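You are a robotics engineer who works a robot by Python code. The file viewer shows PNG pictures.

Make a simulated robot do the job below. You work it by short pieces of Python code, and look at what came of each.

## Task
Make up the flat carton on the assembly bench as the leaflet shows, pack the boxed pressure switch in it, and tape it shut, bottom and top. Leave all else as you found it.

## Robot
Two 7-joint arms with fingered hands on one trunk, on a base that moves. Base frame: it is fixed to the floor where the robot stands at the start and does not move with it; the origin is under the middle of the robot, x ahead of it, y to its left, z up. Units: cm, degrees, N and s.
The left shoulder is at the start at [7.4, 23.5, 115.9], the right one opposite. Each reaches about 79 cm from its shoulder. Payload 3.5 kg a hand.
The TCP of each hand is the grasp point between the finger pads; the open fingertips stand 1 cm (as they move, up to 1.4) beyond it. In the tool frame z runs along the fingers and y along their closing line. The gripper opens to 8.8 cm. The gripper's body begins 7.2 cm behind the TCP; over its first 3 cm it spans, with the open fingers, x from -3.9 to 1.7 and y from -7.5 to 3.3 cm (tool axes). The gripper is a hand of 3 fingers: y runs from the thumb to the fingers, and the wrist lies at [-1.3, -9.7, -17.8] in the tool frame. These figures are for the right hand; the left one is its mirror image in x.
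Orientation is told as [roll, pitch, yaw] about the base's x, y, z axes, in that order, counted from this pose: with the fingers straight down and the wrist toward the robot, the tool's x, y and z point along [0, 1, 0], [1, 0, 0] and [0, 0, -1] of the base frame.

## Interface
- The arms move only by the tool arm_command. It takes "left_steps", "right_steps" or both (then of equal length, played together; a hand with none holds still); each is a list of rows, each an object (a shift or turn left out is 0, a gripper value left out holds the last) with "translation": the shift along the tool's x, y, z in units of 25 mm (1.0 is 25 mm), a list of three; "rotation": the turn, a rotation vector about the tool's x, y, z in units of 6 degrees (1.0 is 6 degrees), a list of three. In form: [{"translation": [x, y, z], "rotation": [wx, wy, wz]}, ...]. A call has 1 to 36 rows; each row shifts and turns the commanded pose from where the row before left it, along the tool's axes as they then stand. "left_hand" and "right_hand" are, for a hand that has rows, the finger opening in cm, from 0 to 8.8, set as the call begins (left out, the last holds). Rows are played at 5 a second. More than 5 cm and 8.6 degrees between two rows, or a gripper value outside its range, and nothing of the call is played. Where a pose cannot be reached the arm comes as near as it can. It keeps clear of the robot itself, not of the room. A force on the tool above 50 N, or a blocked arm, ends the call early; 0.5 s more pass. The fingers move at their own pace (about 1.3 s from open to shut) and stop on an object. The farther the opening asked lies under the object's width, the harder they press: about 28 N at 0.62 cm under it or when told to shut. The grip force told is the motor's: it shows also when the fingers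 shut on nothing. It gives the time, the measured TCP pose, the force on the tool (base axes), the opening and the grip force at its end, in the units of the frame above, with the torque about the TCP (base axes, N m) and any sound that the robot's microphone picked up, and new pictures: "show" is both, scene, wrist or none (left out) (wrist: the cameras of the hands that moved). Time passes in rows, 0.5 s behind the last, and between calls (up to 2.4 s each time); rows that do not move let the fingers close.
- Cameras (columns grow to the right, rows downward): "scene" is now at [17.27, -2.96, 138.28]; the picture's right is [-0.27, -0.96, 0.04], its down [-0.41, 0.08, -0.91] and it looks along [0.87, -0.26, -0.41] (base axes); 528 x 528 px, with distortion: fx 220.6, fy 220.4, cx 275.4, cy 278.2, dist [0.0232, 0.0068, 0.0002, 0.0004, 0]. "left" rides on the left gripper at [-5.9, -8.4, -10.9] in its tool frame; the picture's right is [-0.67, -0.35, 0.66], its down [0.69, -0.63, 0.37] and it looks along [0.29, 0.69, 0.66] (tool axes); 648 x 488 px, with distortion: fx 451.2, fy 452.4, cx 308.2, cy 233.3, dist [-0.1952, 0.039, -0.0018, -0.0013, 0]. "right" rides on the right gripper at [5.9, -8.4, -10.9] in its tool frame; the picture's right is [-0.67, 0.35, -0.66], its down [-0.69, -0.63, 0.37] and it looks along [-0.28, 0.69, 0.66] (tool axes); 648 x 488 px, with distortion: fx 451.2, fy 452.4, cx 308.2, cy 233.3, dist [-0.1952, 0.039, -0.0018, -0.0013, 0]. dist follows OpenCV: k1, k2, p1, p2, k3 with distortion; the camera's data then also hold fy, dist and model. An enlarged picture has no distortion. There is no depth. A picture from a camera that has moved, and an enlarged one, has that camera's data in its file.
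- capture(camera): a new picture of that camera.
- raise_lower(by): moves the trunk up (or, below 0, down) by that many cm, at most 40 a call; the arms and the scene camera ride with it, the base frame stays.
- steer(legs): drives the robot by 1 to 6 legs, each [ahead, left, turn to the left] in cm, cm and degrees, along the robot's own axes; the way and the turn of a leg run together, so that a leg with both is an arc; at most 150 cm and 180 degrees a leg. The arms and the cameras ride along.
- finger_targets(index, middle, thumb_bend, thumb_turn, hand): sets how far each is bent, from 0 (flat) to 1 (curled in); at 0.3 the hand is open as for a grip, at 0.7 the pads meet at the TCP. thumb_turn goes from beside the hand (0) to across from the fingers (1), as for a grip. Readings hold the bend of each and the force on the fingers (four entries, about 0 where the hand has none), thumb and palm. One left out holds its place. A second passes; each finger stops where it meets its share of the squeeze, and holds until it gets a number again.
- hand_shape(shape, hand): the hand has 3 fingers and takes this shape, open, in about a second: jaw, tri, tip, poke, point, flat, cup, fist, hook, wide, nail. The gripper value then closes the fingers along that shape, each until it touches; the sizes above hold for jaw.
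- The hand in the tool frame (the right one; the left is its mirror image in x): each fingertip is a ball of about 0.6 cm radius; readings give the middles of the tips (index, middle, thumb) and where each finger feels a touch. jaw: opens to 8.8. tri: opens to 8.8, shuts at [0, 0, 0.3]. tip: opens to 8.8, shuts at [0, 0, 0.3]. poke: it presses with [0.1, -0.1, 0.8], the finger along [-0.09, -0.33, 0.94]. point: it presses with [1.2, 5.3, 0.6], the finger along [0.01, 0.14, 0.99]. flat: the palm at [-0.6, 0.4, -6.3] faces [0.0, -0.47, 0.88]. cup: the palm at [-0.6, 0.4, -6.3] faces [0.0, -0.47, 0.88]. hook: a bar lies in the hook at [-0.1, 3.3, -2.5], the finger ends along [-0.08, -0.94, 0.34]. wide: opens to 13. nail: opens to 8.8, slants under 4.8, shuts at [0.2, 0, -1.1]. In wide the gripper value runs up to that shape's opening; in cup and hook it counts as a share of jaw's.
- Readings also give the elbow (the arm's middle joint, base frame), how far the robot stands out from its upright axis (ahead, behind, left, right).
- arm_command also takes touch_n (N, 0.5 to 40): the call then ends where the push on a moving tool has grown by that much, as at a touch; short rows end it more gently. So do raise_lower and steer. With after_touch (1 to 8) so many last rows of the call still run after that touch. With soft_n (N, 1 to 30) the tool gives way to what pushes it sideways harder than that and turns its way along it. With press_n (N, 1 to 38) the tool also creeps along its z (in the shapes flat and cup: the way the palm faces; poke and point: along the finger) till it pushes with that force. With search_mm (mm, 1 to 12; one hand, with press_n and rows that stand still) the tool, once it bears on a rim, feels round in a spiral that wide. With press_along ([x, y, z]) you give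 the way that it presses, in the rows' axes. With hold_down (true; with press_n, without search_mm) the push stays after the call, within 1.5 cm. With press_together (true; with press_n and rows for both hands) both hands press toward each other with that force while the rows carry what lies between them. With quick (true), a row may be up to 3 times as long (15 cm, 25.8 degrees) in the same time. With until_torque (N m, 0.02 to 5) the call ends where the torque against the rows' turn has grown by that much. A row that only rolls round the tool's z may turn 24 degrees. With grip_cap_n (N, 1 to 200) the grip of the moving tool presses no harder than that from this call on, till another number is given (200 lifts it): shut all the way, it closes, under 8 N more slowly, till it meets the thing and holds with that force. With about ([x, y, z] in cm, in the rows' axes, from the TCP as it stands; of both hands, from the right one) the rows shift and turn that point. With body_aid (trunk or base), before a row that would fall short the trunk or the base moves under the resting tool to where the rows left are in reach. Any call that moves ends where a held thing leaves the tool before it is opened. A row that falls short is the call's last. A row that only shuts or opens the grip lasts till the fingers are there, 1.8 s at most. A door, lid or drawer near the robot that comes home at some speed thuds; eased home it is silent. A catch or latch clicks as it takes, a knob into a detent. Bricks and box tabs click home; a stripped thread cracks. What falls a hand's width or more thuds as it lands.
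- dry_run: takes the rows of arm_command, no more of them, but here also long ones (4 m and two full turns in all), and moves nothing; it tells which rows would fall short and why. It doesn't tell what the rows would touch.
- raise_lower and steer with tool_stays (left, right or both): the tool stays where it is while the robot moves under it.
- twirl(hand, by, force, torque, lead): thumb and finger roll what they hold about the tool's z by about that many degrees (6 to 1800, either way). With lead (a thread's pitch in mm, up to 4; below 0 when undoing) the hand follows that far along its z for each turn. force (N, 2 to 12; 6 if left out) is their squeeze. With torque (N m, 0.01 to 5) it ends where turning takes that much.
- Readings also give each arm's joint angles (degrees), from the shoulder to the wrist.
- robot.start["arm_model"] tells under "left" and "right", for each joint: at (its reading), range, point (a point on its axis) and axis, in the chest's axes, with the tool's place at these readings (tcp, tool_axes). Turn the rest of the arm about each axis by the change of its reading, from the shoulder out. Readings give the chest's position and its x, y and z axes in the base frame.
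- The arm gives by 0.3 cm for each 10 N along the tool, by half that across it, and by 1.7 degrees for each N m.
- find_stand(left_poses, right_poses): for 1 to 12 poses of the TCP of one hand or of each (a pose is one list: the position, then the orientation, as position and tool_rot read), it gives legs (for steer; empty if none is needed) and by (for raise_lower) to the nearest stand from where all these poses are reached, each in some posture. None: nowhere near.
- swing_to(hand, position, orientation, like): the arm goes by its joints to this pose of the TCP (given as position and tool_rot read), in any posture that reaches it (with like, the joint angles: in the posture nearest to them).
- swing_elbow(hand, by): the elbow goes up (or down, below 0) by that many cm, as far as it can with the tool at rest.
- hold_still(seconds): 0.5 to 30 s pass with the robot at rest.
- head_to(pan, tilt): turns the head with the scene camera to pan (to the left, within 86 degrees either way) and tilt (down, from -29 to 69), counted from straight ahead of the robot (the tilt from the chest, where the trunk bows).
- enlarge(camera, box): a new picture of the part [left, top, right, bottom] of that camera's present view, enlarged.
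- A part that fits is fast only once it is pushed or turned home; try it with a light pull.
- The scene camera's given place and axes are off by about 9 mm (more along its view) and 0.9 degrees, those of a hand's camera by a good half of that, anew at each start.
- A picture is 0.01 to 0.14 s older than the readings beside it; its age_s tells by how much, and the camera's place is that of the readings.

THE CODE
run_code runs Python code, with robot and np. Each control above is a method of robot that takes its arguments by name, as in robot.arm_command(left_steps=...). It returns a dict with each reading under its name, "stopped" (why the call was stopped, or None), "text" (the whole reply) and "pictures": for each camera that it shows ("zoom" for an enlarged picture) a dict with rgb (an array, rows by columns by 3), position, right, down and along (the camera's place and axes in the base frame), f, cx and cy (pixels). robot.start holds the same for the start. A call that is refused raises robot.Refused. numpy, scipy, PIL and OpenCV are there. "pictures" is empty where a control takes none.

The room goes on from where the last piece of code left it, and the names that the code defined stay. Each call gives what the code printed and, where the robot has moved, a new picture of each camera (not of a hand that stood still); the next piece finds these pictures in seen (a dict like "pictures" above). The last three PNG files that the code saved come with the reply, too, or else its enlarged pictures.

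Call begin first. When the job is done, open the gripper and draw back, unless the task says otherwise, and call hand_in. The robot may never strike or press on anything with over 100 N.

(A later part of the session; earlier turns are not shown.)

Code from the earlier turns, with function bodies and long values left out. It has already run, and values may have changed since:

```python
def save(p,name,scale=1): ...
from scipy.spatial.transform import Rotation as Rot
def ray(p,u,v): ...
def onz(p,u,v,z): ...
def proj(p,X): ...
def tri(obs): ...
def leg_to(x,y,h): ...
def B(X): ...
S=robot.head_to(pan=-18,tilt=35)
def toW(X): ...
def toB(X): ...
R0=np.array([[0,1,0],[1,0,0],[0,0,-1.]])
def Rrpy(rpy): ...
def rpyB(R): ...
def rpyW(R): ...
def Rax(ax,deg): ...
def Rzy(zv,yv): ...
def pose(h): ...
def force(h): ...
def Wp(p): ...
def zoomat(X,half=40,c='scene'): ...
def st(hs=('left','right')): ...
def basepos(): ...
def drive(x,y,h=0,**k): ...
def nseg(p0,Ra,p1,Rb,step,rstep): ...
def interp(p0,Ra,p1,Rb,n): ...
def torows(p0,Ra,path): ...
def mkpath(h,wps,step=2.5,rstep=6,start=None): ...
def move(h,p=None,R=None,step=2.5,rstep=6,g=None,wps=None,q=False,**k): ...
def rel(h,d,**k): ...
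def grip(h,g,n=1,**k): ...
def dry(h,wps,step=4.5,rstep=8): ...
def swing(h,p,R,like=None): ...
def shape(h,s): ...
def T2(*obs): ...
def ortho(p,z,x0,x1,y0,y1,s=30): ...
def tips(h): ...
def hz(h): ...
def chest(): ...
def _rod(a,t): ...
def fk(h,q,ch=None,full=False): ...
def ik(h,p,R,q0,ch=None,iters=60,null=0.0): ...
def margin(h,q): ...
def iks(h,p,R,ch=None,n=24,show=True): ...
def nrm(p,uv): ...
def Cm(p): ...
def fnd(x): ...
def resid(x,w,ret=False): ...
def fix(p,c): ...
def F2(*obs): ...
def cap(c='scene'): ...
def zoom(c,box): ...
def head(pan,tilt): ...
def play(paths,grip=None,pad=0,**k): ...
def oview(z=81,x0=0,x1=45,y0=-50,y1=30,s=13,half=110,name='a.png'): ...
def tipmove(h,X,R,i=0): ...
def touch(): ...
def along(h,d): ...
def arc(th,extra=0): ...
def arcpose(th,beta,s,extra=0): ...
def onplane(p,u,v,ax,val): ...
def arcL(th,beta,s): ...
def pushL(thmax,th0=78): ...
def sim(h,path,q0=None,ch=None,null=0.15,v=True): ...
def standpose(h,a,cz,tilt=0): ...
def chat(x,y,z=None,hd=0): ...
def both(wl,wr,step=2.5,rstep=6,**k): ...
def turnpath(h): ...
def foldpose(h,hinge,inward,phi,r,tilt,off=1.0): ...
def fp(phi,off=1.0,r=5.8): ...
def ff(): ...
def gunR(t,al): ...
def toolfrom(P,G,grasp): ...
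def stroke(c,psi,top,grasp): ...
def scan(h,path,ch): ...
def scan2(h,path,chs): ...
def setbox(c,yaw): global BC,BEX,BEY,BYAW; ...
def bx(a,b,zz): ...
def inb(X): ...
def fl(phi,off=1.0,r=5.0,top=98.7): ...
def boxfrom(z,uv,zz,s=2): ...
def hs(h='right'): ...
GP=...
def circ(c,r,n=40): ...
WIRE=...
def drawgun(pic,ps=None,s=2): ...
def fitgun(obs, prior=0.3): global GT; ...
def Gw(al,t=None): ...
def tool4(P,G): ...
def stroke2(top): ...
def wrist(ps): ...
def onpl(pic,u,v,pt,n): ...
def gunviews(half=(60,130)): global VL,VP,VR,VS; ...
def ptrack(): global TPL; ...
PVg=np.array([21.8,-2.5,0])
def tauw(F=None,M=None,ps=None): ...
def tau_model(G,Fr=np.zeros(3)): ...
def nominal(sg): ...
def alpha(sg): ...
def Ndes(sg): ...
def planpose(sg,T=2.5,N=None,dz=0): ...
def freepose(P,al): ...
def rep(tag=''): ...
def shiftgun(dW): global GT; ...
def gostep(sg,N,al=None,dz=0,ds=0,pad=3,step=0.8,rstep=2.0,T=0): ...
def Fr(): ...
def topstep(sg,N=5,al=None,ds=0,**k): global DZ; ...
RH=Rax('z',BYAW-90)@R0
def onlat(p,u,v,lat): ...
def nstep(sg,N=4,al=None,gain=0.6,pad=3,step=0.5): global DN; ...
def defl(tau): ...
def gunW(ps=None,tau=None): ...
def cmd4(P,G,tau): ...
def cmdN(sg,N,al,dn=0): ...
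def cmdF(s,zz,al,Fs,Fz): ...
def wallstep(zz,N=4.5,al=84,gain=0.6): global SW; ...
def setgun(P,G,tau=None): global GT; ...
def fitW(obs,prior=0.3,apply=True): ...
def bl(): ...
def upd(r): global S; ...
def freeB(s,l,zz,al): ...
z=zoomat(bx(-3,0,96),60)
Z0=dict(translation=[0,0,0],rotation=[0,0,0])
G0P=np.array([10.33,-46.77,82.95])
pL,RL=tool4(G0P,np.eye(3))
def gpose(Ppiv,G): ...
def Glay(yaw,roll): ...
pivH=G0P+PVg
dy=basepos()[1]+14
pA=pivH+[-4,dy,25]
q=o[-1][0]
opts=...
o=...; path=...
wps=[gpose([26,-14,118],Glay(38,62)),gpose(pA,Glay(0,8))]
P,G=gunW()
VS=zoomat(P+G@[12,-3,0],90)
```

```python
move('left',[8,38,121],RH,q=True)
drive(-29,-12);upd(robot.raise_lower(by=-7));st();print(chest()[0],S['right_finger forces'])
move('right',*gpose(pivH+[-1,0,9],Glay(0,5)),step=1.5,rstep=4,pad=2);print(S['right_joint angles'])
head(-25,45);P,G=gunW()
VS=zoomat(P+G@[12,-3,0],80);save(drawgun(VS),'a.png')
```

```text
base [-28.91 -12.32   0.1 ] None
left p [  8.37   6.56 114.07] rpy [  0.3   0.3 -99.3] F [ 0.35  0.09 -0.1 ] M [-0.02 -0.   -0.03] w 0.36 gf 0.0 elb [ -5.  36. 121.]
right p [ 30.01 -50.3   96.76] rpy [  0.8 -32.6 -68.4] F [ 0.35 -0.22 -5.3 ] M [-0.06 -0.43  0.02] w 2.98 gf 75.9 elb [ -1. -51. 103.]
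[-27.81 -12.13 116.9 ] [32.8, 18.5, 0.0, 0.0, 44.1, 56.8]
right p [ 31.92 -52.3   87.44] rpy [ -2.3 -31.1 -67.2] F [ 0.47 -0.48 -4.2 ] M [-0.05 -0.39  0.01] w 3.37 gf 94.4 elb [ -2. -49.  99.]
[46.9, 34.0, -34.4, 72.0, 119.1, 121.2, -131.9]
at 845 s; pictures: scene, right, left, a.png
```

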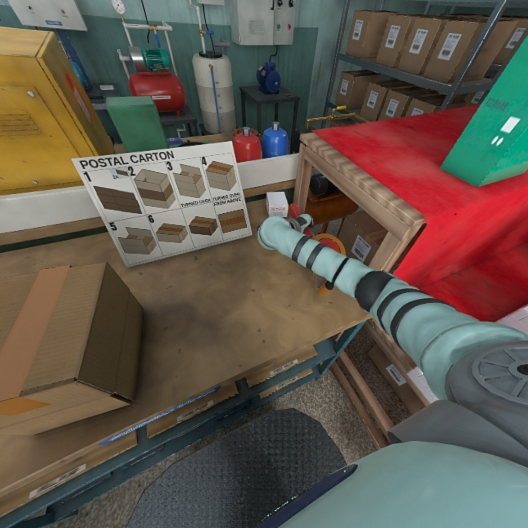

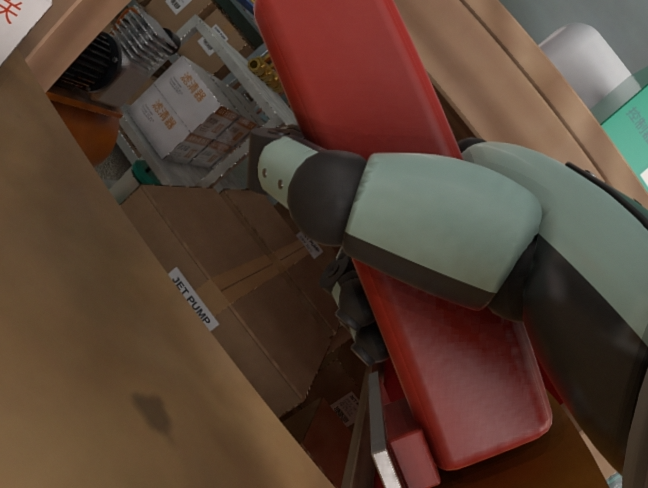

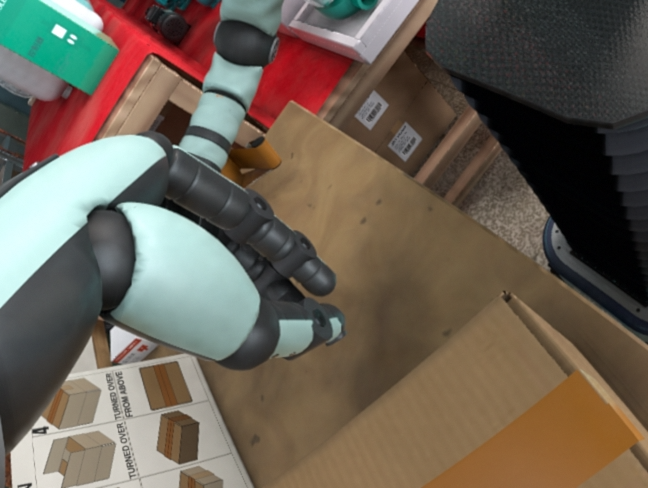

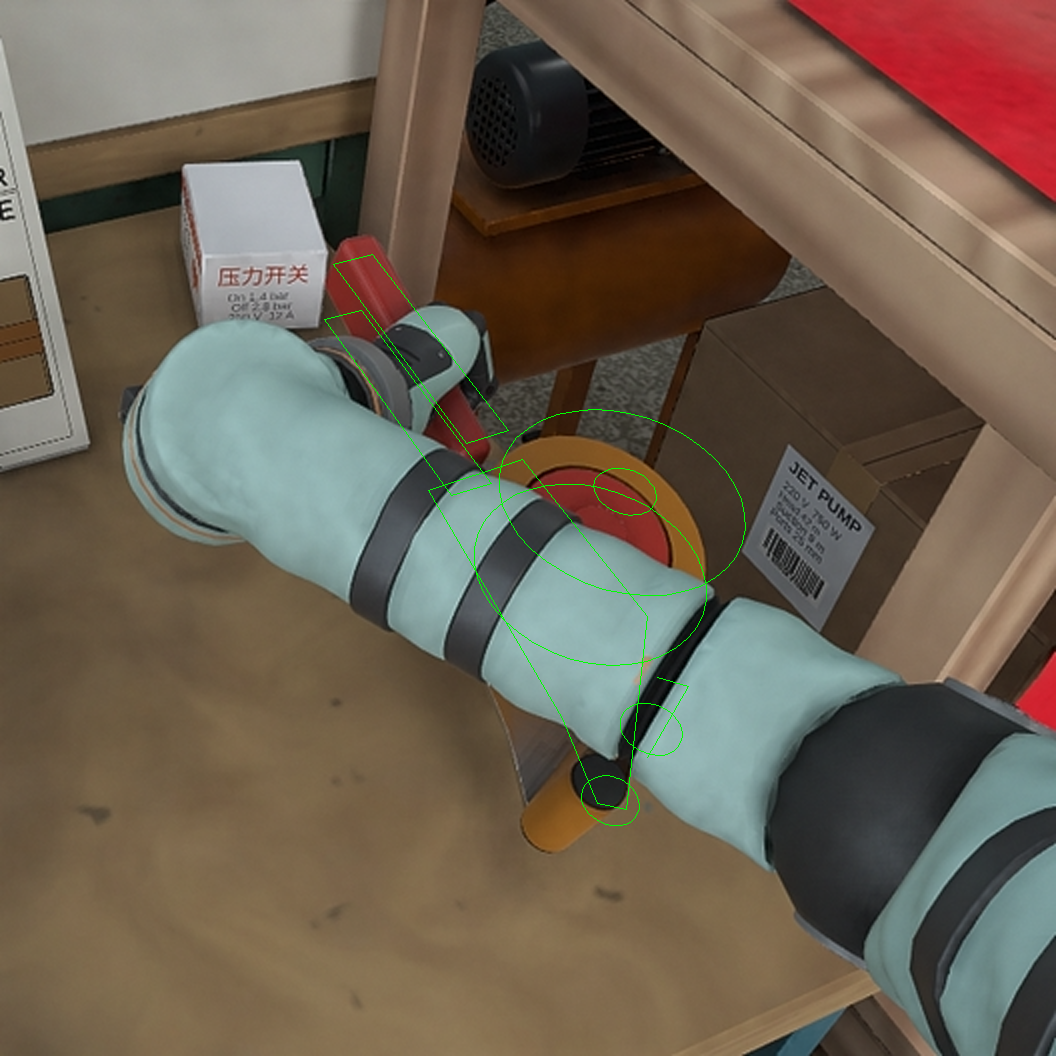

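```python
GP.update(hendT=[29.3,-2.3,1.7],rolltop=[10.7,-5.74,2.4],hbotN=[16.5,-1.4,-1.7])
VR=cap('right')
P,G=fitW([(VS,dict(roller=(600,781),rollerb=(548,826),rolltop=(596,527),hendT=(357,243)),2),(VR,dict(plateo=(371,371)),1)],prior=0.3)
print(P,G.round(2),'pivot',P+G@PVg);save(drawgun(VS),'a.png');save(drawgun(VR),'b.png');print(S['right_bend'],S['right_finger forces'])
```

```text
res mm [-3.1 -0.3  3.2 -4.2  0.7 -1.   1.2 -8.6 -4.7 13.4] rot [ -5.  -12.8  -1.5] P [  3.46 -58.6   84.9 ] w axis [-0.32  0.04  0.95]
[ 11.37 -47.07  84.9 ] [[ 0.95  0.03 -0.31]
 [-0.01  1.    0.09]
 [ 0.31 -0.08  0.95]] pivot [ 32.04 -49.69  91.8 ]
[0.9, 0.9, 0.95, 0.29] [40.2, 26.2, 0.0, 0.0, 46.8, 71.2]
at 845 s; pictures: a.png, b.png
```

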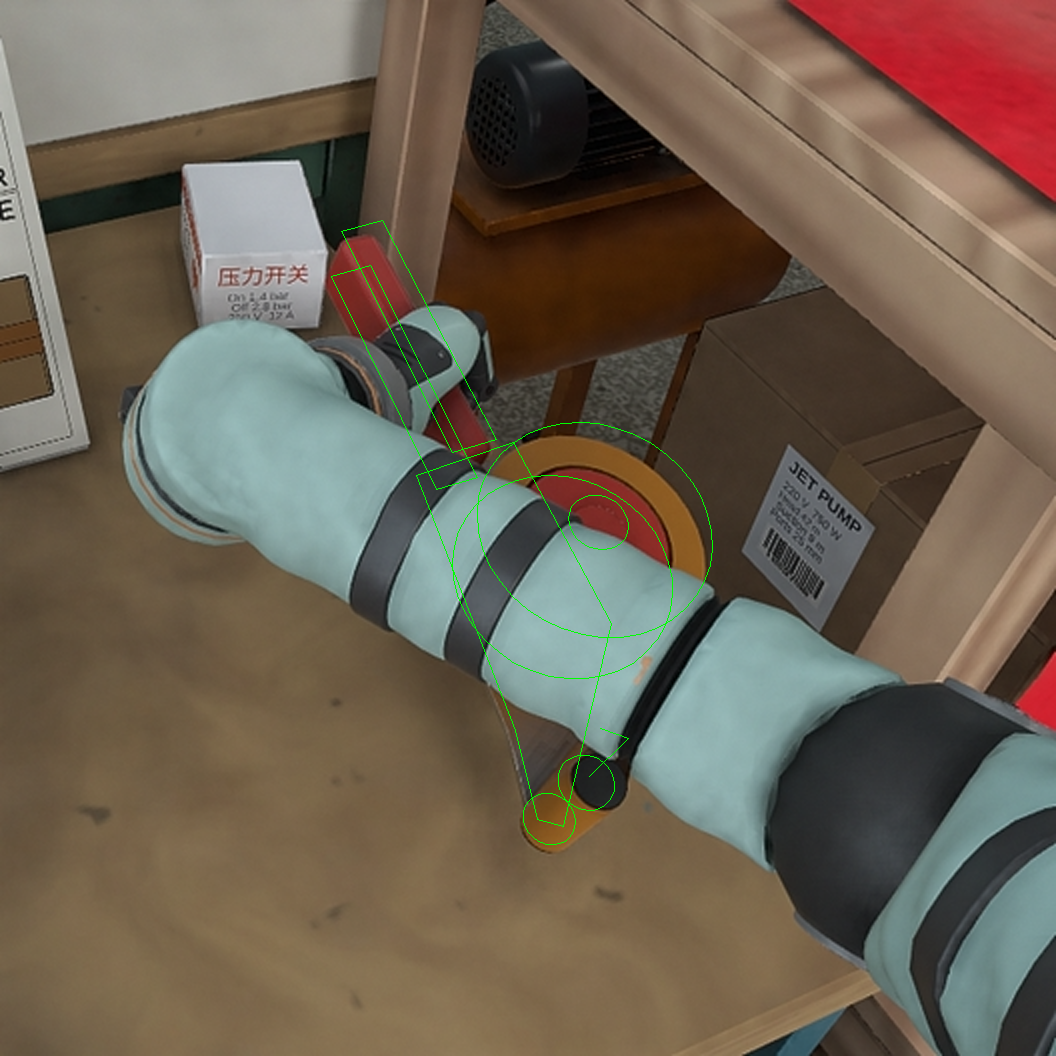

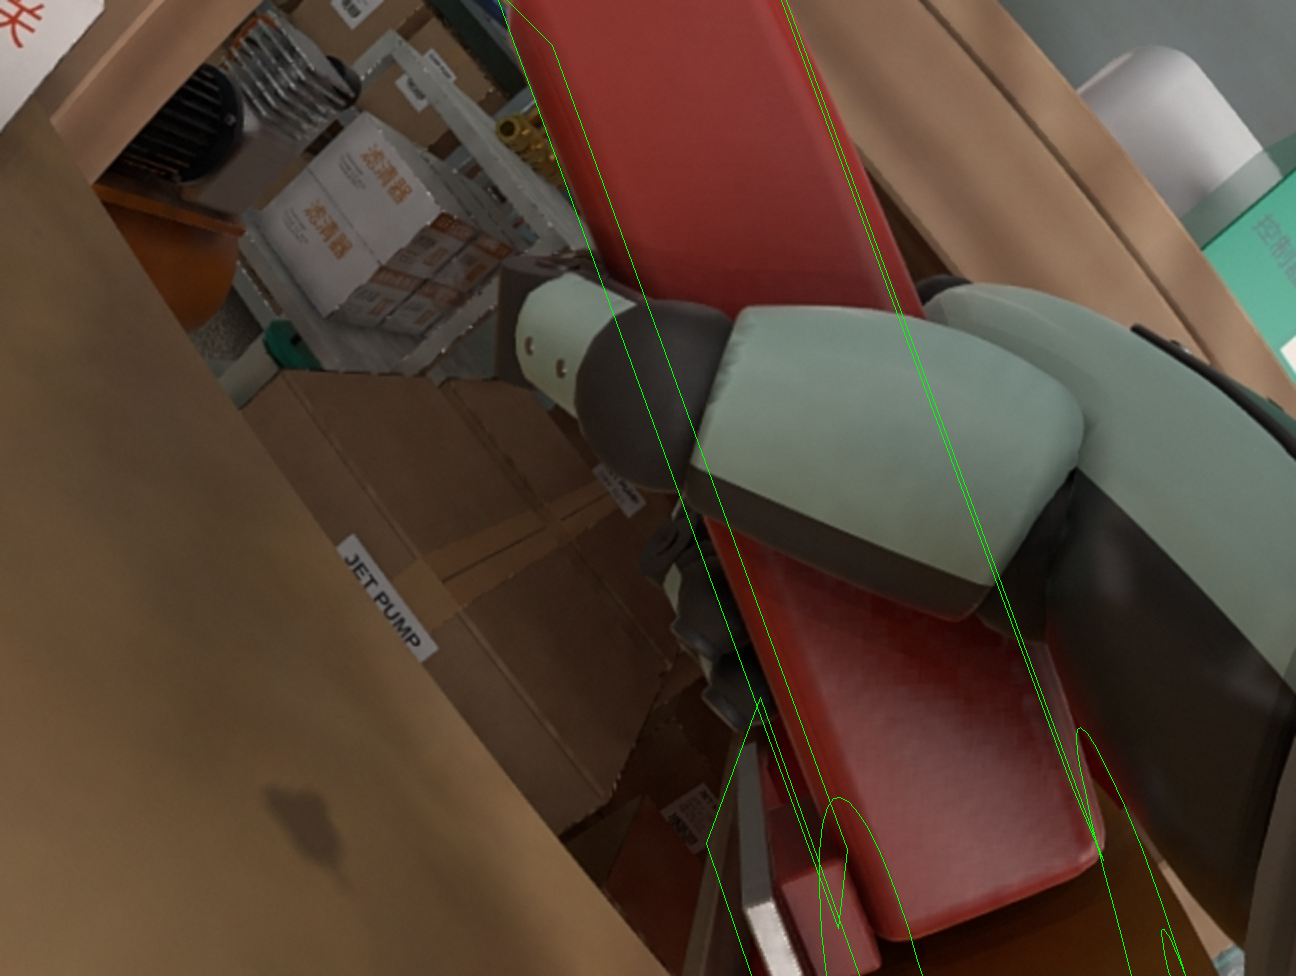

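```python
P,G=fitW([(VS,dict(roller=(600,781),rollerb=(548,826),rolltop=(596,527),hendT=(357,243)),2),(VR,dict(pB=(369,371),plateo=(373,455)),1)],prior=0.3)
print(P,G.round(2),'pivot',P+G@PVg,'lowest',min((P+w_@G.T)[:,2].min() for w_ in WIRE));save(drawgun(VS),'a.png')
p,R=pose('right');print('wrist',p+R@[-1.3,-9.7,-17.8],'cam',p+R@[5.9,-8.4,-10.9],tips('right'))
pL,RL=tool4(G0P,np.eye(3));print('tool at home',pL,rpyW(RL),'wrist',pL+RL@[-1.3,-9.7,-17.8],'cam',pL+RL@[5.9,-8.4,-10.9])
```

```text
res mm [-0.3 -1.5  1.1 -0.3 -0.2  2.3 -0.3 -1.8  1.2  1.1 -1.7  0.2] rot [6.9 3.2 0.1] P [  2.57 -57.96  86.1 ] w axis [-0.25 -0.08  0.97]
[ 10.6 -46.3  86.1] [[ 0.97  0.01 -0.26]
 [-0.02  1.   -0.04]
 [ 0.26  0.04  0.97]] pivot [ 31.65 -49.19  91.58] lowest 83.10326557492911
wrist [ 24.63 -36.34  97.68] cam [ 32.88 -38.12  92.21] [[ 31.45 -49.43  89.59]
 [ 30.39 -49.68  89.32]
 [ 36.1  -50.43  90.66]]
tool at home [ 31.44 -52.52  78.99] [-18.51 -26.36 -58.54] wrist [ 26.66 -36.25  90.18] cam [ 33.27 -38.17  82.85]
at 845 s; pictures: a.png
```

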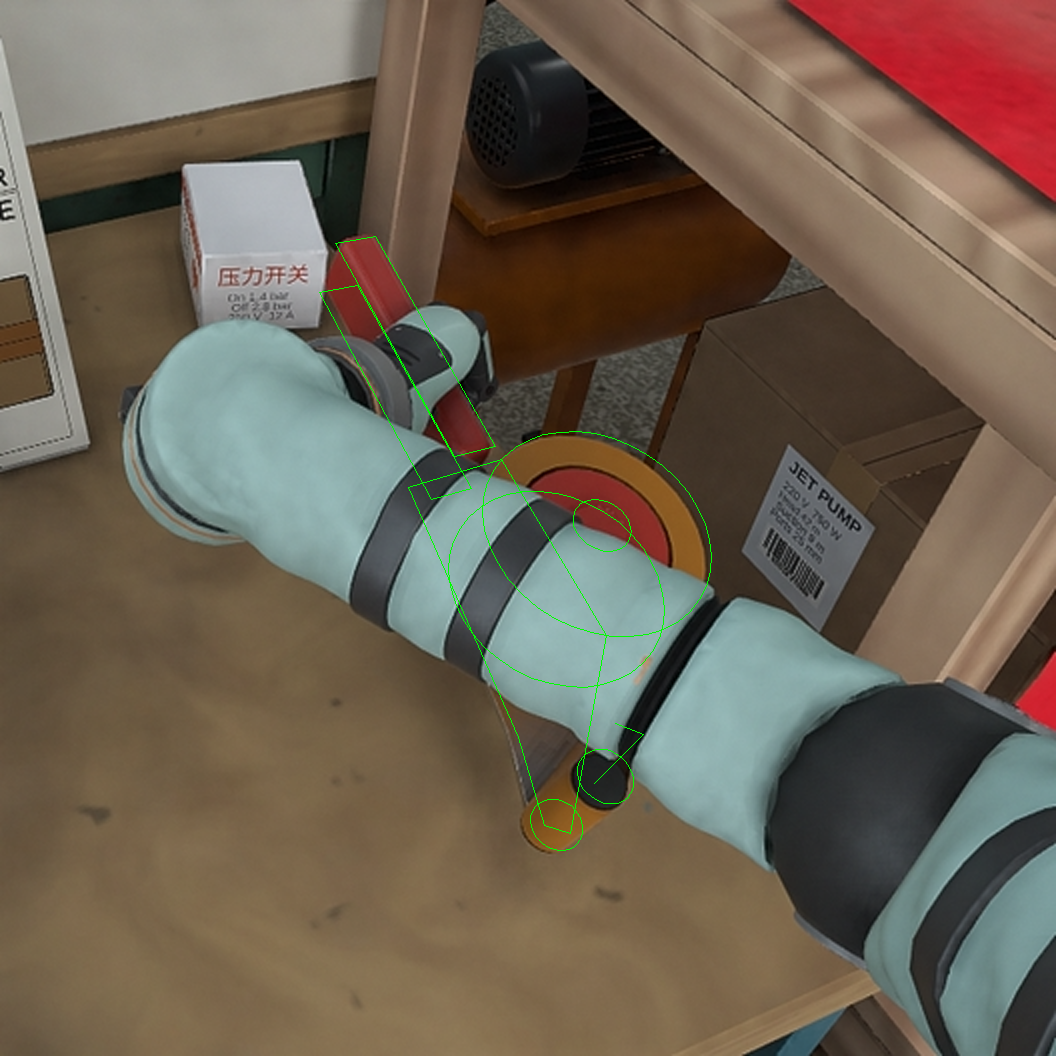

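```python
def gposeW(Ppiv,G):
    # uses the gun as it now sits in the hand
    P0,G0=gunW();p,R=pose('right');Q=G@G0.T;pv=P0+G0@PVg
    return np.array(Ppiv,float)+Q@(p-pv),Q@R
move('right',*gposeW([32.1,-49.2,87.0],Glay(0,7)),step=0.8,rstep=2,pad=3);print(S['right_finger forces'],S['right_bend'])
rel('right',[0,0,-3.5],step=0.3,touch_n=7,pad=0);print(tips('right'),S['right_finger forces'])
P,G=gunW();VS=zoomat(P+G@[12,-3,0],80);save(drawgun(VS),'a.png')
```

```text
right p [ 31.92 -52.65  82.94] rpy [-11.7 -29.8 -62.5] F [ 0.12 -0.25 -4.1 ] M [-0.05 -0.4  -0.01] w 3.4 gf 96.9 elb [ -1. -46.  98.]
[40.7, 26.6, 0.0, 0.1, 51.1, 75.4] [0.9, 0.9, 0.98, 0.29]
right p [ 31.99 -52.58  79.96] rpy [-14.  -28.1 -61.4] F [-0.09  0.98 -1.3 ] M [ 0.1   0.18 -0.02] w 3.4 gf 88.4 elb [ -1. -44.  98.]
STOPPED stopped in row 12 (right hand): the force on the tool changed by as much as was asked; the commanded pose now lies on the row's line, as far along as the tool got
[[ 31.73 -49.73  82.21]
 [ 30.62 -50.01  82.1 ]
 [ 36.59 -50.58  82.19]] [37.8, 21.9, 0.0, 0.1, 47.9, 69.6]
at 850 s; pictures: scene, right, a.png
```

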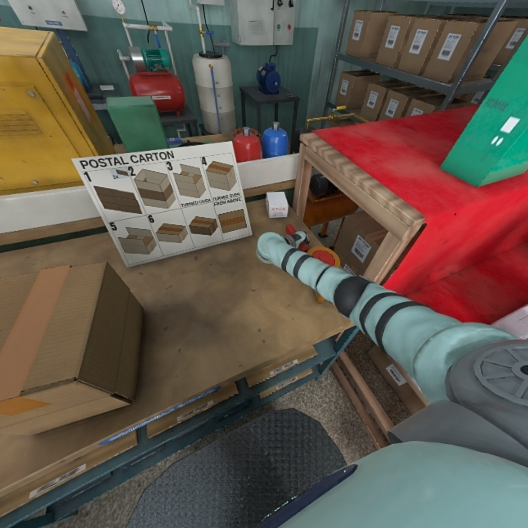

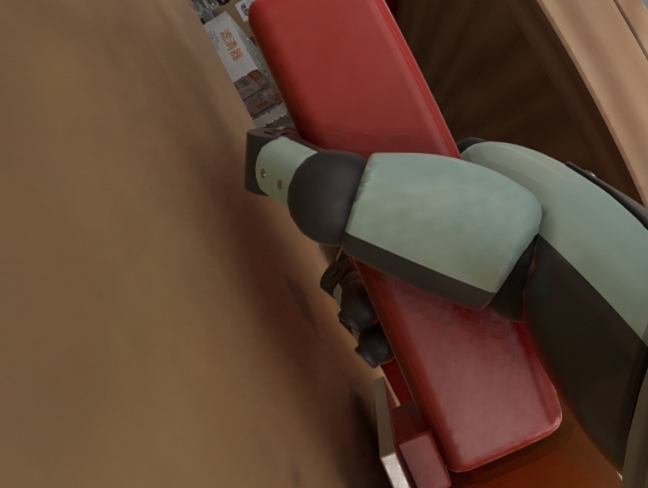

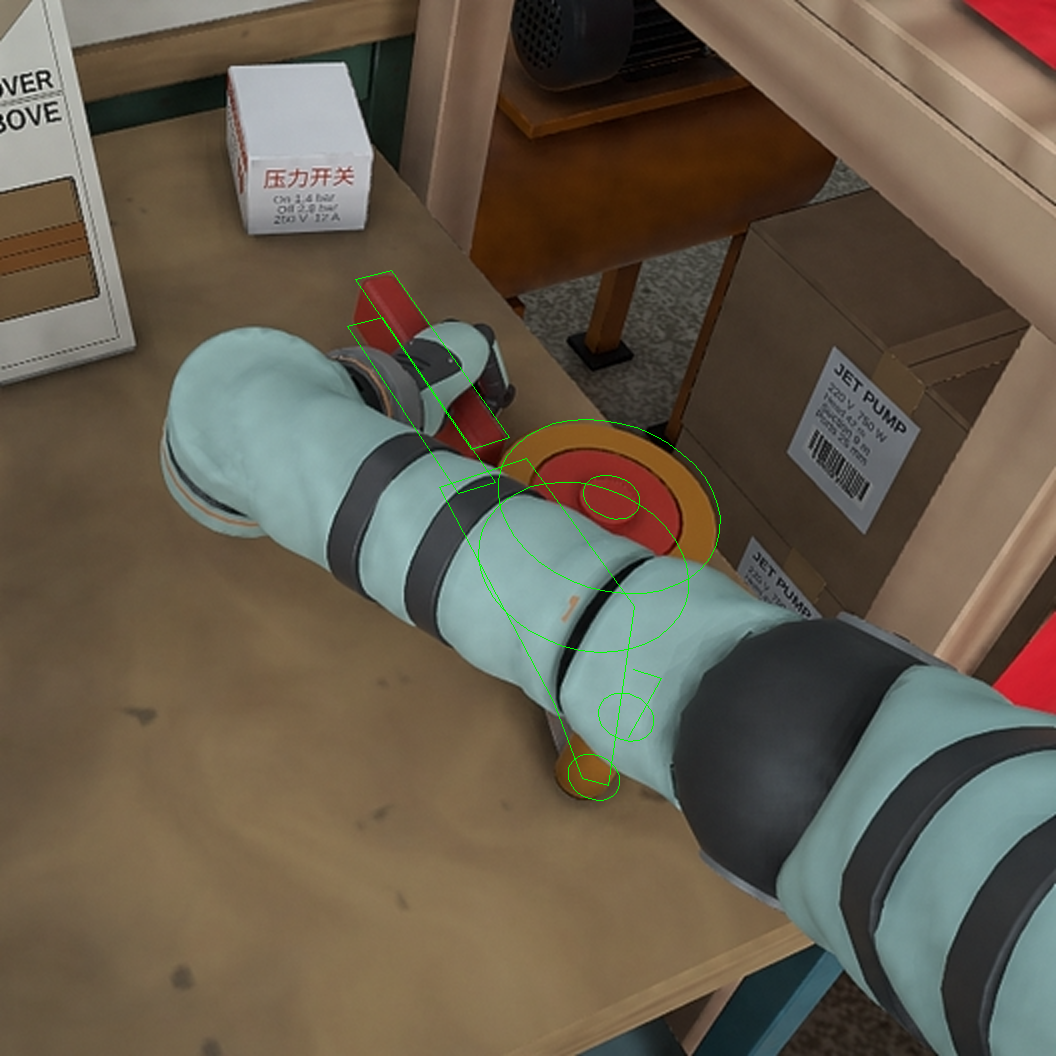

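```python
def fing(h='right',**k):
    upd(robot.finger_targets(hand=h,**k));print(k,'bend',S[h+'_bend'],'ff',S[h+'_finger forces'],'F',force(h).round(1),'tips',tips(h).round(1).tolist(),S['stopped'] or '')
fing(thumb_bend=0.85)
fing(thumb_bend=0.72)
save(cap('right'),'a.png')
```

```text
{'thumb_bend': 0.85} bend [0.91, 0.9, 0.88, 0.28] ff [17.5, 15.9, 0.1, 0.0, 4.8, 24.6] F [-0.1 -0.4 -4. ] tips [[31.8, -49.9, 82.0], [30.6, -50.1, 81.9], [37.2, -49.8, 81.3]] 
{'thumb_bend': 0.72} bend [0.91, 0.9, 0.39, 0.42] ff [14.7, 15.5, 0.0, 0.0, 19.1, 21.0] F [ 0.2 -6.4 14.5] tips [[31.8, -49.8, 82.7], [30.6, -50.1, 82.7], [37.3, -47.7, 80.7]]
at 852 s; pictures: scene, right, a.png
```

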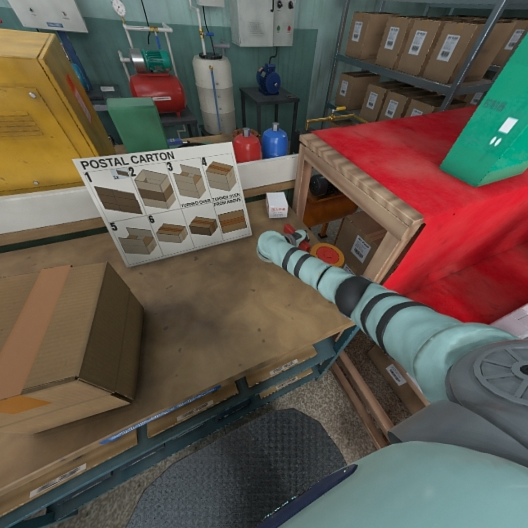

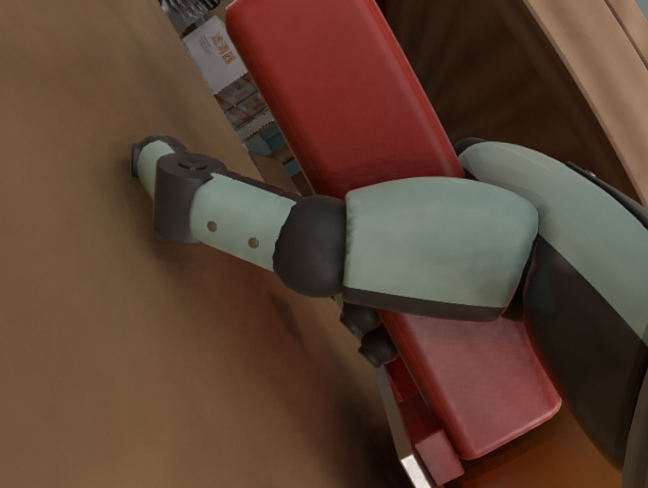

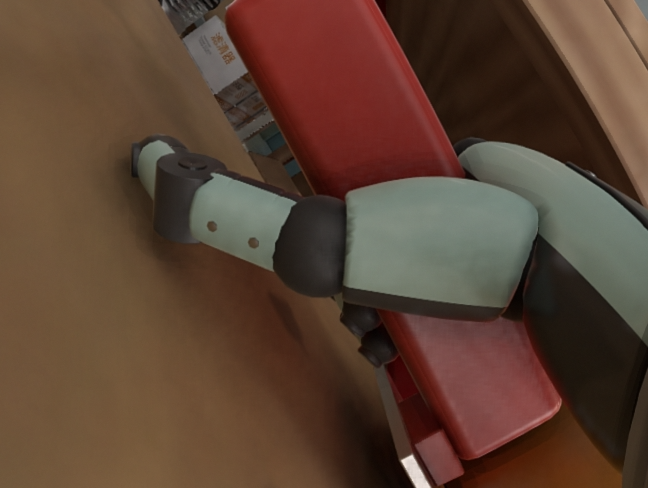

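```python
def rotabout(h,c,axis,deg,d=(0,0,0),**k):
    p,R=pose(h);Q=Rot.from_rotvec(np.radians(deg)*np.array(axis,float)).as_matrix();c=np.array(c,float)
    move(h,c+Q@(p-c)+np.array(d,float),Q@R,**k)
rotabout('right',[32,-49.3,84.5],[1,0,0],5,d=(0,0,0.3),step=0.4,rstep=2,pad=2)
fing(index=0.85,middle=0.85)
fing(index=0.80,middle=0.80)
save(zoomat([25,-49,83],80),'a.png',2)
```

```text
right p [ 32.14 -52.36  80.53] rpy [ -8.2 -24.2 -64.5] F [ 2.04 -4.83 10.9 ] M [ 0.85 -1.17 -0.38] w 4.95 gf 32.7 elb [ -1. -45.  98.]
{'index': 0.85, 'middle': 0.85} bend [0.86, 0.88, 0.37, 0.46] ff [0.0, 2.8, 0.0, 0.0, 16.8, 1.0] F [ 0.6 -4.9 14.7] tips [[31.8, -50.1, 82.0], [30.7, -50.2, 82.5], [37.1, -46.9, 80.9]] 
{'index': 0.8, 'middle': 0.8} bend [0.79, 0.8, 0.37, 0.46] ff [0.2, 0.0, 0.0, 0.0, 18.0, 0.0] F [ 2.8 -4.8 16.7] tips [[32.0, -50.8, 81.1], [30.8, -51.3, 81.4], [37.0, -46.8, 80.7]]
at 855 s; pictures: scene, right, a.png
```

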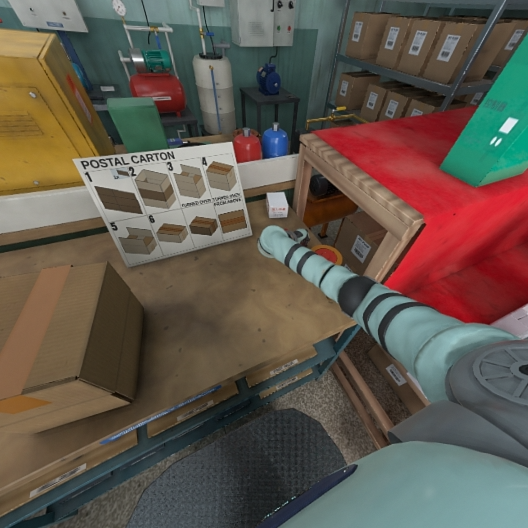

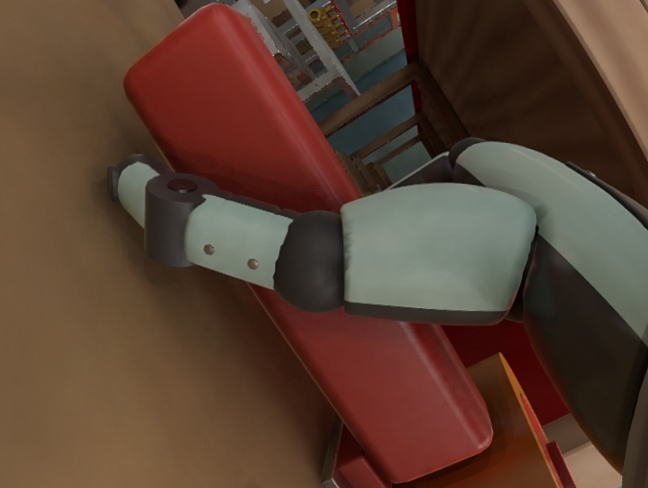

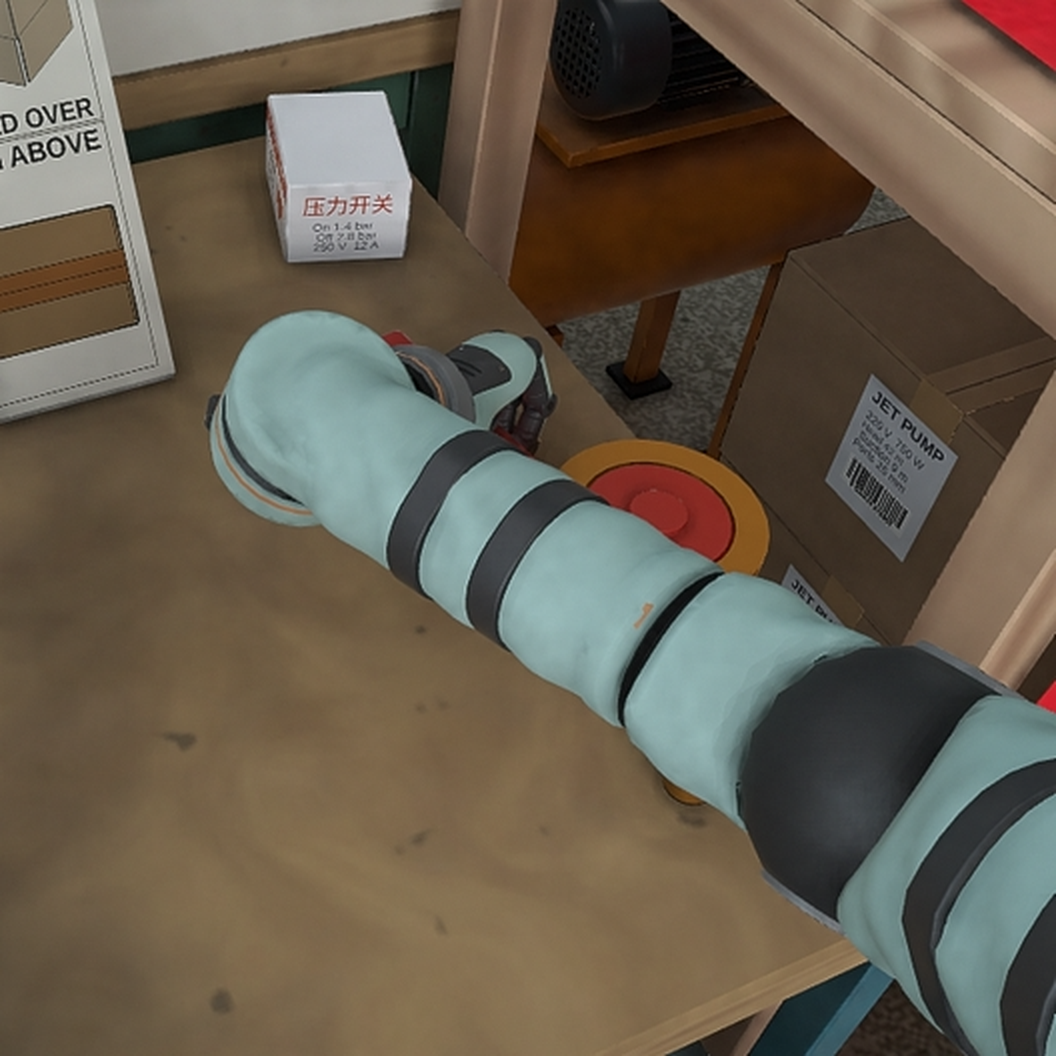

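```python
rotabout('right',[32,-51,81.5],[1,0,0],6,d=(0,-0.1,0.5),step=0.4,rstep=2,pad=1)
fing(index=0.62,middle=0.62,thumb_bend=0.35)
rotabout('right',[32,-51,81.5],[1,0,0],6,d=(0,0,1.0),step=0.4,rstep=2,pad=1)
fing(index=0.45,middle=0.45,thumb_bend=0.25)
rel('right',[0,0.5,7],step=0.8,touch_n=6,pad=1)
save(zoomat([25,-49,83],80),'a.png',2)
```

```text
right p [ 32.09 -52.29  80.8 ] rpy [ -6.1 -18.5 -65.1] F [ 2.58 -4.17 13.9 ] M [ 1.03 -0.49 -0.38] w 5.54 gf 6.9 elb [ -1. -46.  98.]
{'index': 0.62, 'middle': 0.62, 'thumb_bend': 0.35} bend [0.62, 0.62, 0.35, 0.6] ff [0.0, 0.0, 0.0, 0.0, 21.4, 0.0] F [ 3.9 -7.  21.8] tips [[33.3, -53.5, 81.5], [31.9, -54.1, 81.5], [35.6, -46.3, 80.8]] 
right p [ 32.11 -52.13  81.42] rpy [ -4.7 -13.2 -65.4] F [1.63 1.98 5.8 ] M [ 0.43 -0.07 -0.13] w 6.57 gf 2.4 elb [ -2. -47.  98.]
{'index': 0.45, 'middle': 0.45, 'thumb_bend': 0.25} bend [0.46, 0.45, 0.15, 0.72] ff [0.0, 0.0, 0.0, 0.0, 5.9, 0.0] F [ 0.8 -2.1  5.9] tips [[33.8, -55.0, 81.7], [32.5, -55.7, 81.9], [32.9, -45.3, 80.6]] 
right p [ 32.01 -51.45  88.03] rpy [ -5.3 -13.5 -65.1] F [-1.04  0.36  0.1 ] M [ 0.01 -0.    0.02] w 8.23 gf 0.1 elb [ -1. -49. 101.]
at 863 s; pictures: scene, right, a.png
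```

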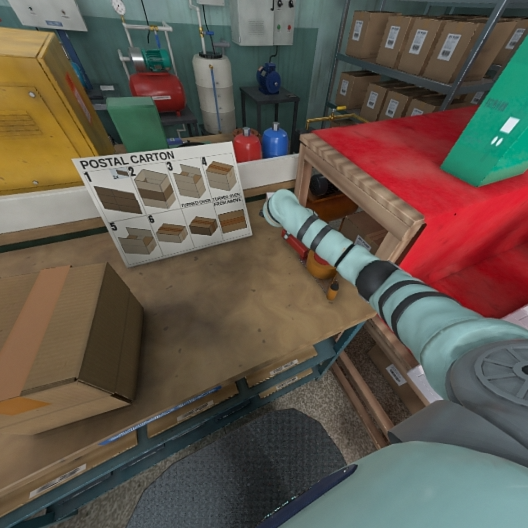

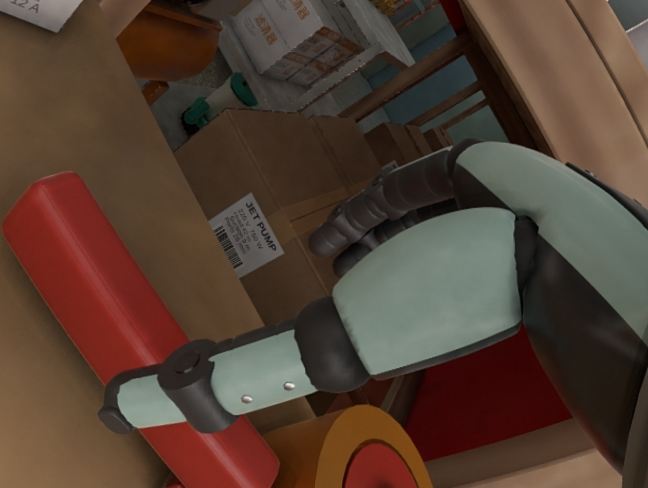

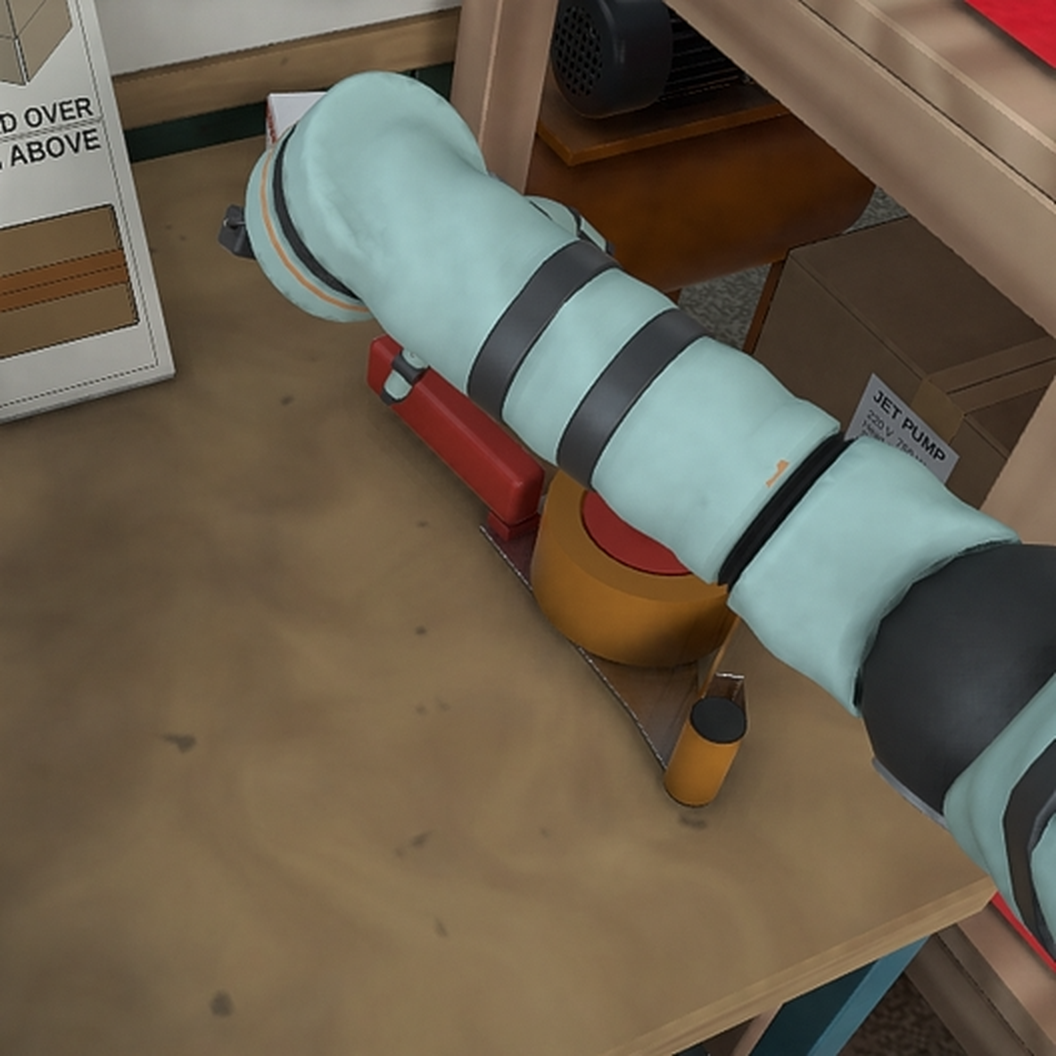

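```python
rel('right',[-3,4,10],q=True)
upd(robot.arm_command(right_steps=[Z0],grip_cap_n=200));shape('right','jaw')
wps=[([22,-42,103],Rax('z',-30)@R0),([12,-42,103],R0)]
sim('right',mkpath('right',wps));move('right',wps=wps);print(S['right_joint angles'])
head(-25,30)
z=zoomat([56,-52,86],45);save(z,'a.png',2)
z2=zoomat([25,-49,83],70);save(z2,'b.png',2)
```

```text
right worst err 18.4 min margin 0 end q [  24.   55.   11.  139.  164.  133. -172.] elbow [-13. -60. 102.]
!!! ['right hand out of reach, approached as far as the arm can: row 8 (row 8: joint 5, 7 at its end (1 is at the shoulder); short by 0.4 cm and 1.0 degrees)']
Traceback (most recent call last):
  File "code159", line 4, in <module>
    sim('right',mkpath('right',wps));move('right',wps=wps);print(S['right_joint angles'])
                                     ~~~~^^^^^^^^^^^^^^^^^
  File "code9", line 73, in move
    play({h:mkpath(h,wps or [(p,R)],step,rstep)},grip=None if g is None else {h:g},**k)
    ~~~~^^^^^^^^^^^^^^^^^^^^^^^^^^^^^^^^^^^^^^^^^^^^^^^^^^^^^^^^^^^^^^^^^^^^^^^^^^^^^^^
  File "code23", line 13, in play
    print('!!!',[l for l in S['text'].split('\n') if 'out of reach' in l]); raise RuntimeError('out of reach')
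                                                                            ^^^^^^^^^^^^^^^^^^^^^^^^^^^^^^^^^^
RuntimeError: out of reach
at 868 s; pictures: scene, right
```

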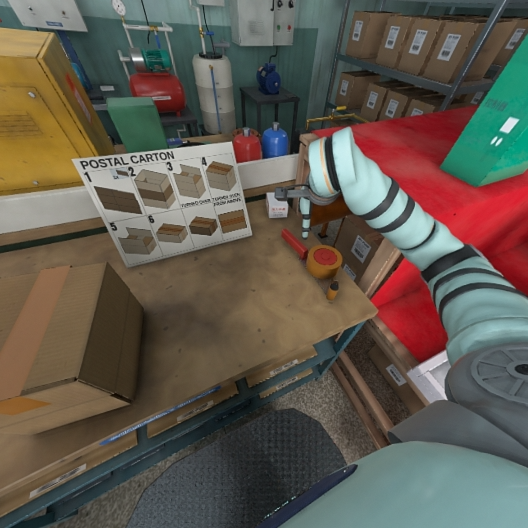

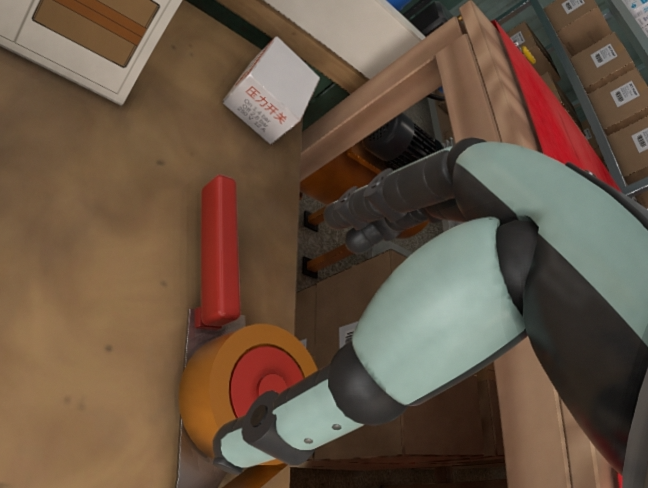

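```python
st('right');print(S['right_joint angles'])
zs=zoomat([56,-52,84],24);save(zs,'a.png',2)
zr=zoomat([58,-52,84],110,'right');save(zr,'b.png',2)
z2=zoomat([25,-49,83],60);save(z2,'c.png',2)
```

```text
right p [ 20.46 -42.09 102.94] rpy [  0.1  -0.4 -25.3] F [0.   0.32 0.  ] M [-0.02 -0.    0.02] w 8.22 gf 0.1 elb [ -5. -58. 107.]
[45.5, 56.7, -16.3, 121.1, 165.1, 142.2, -171.3]
at 868 s; pictures: a.png, b.png, c.png
```

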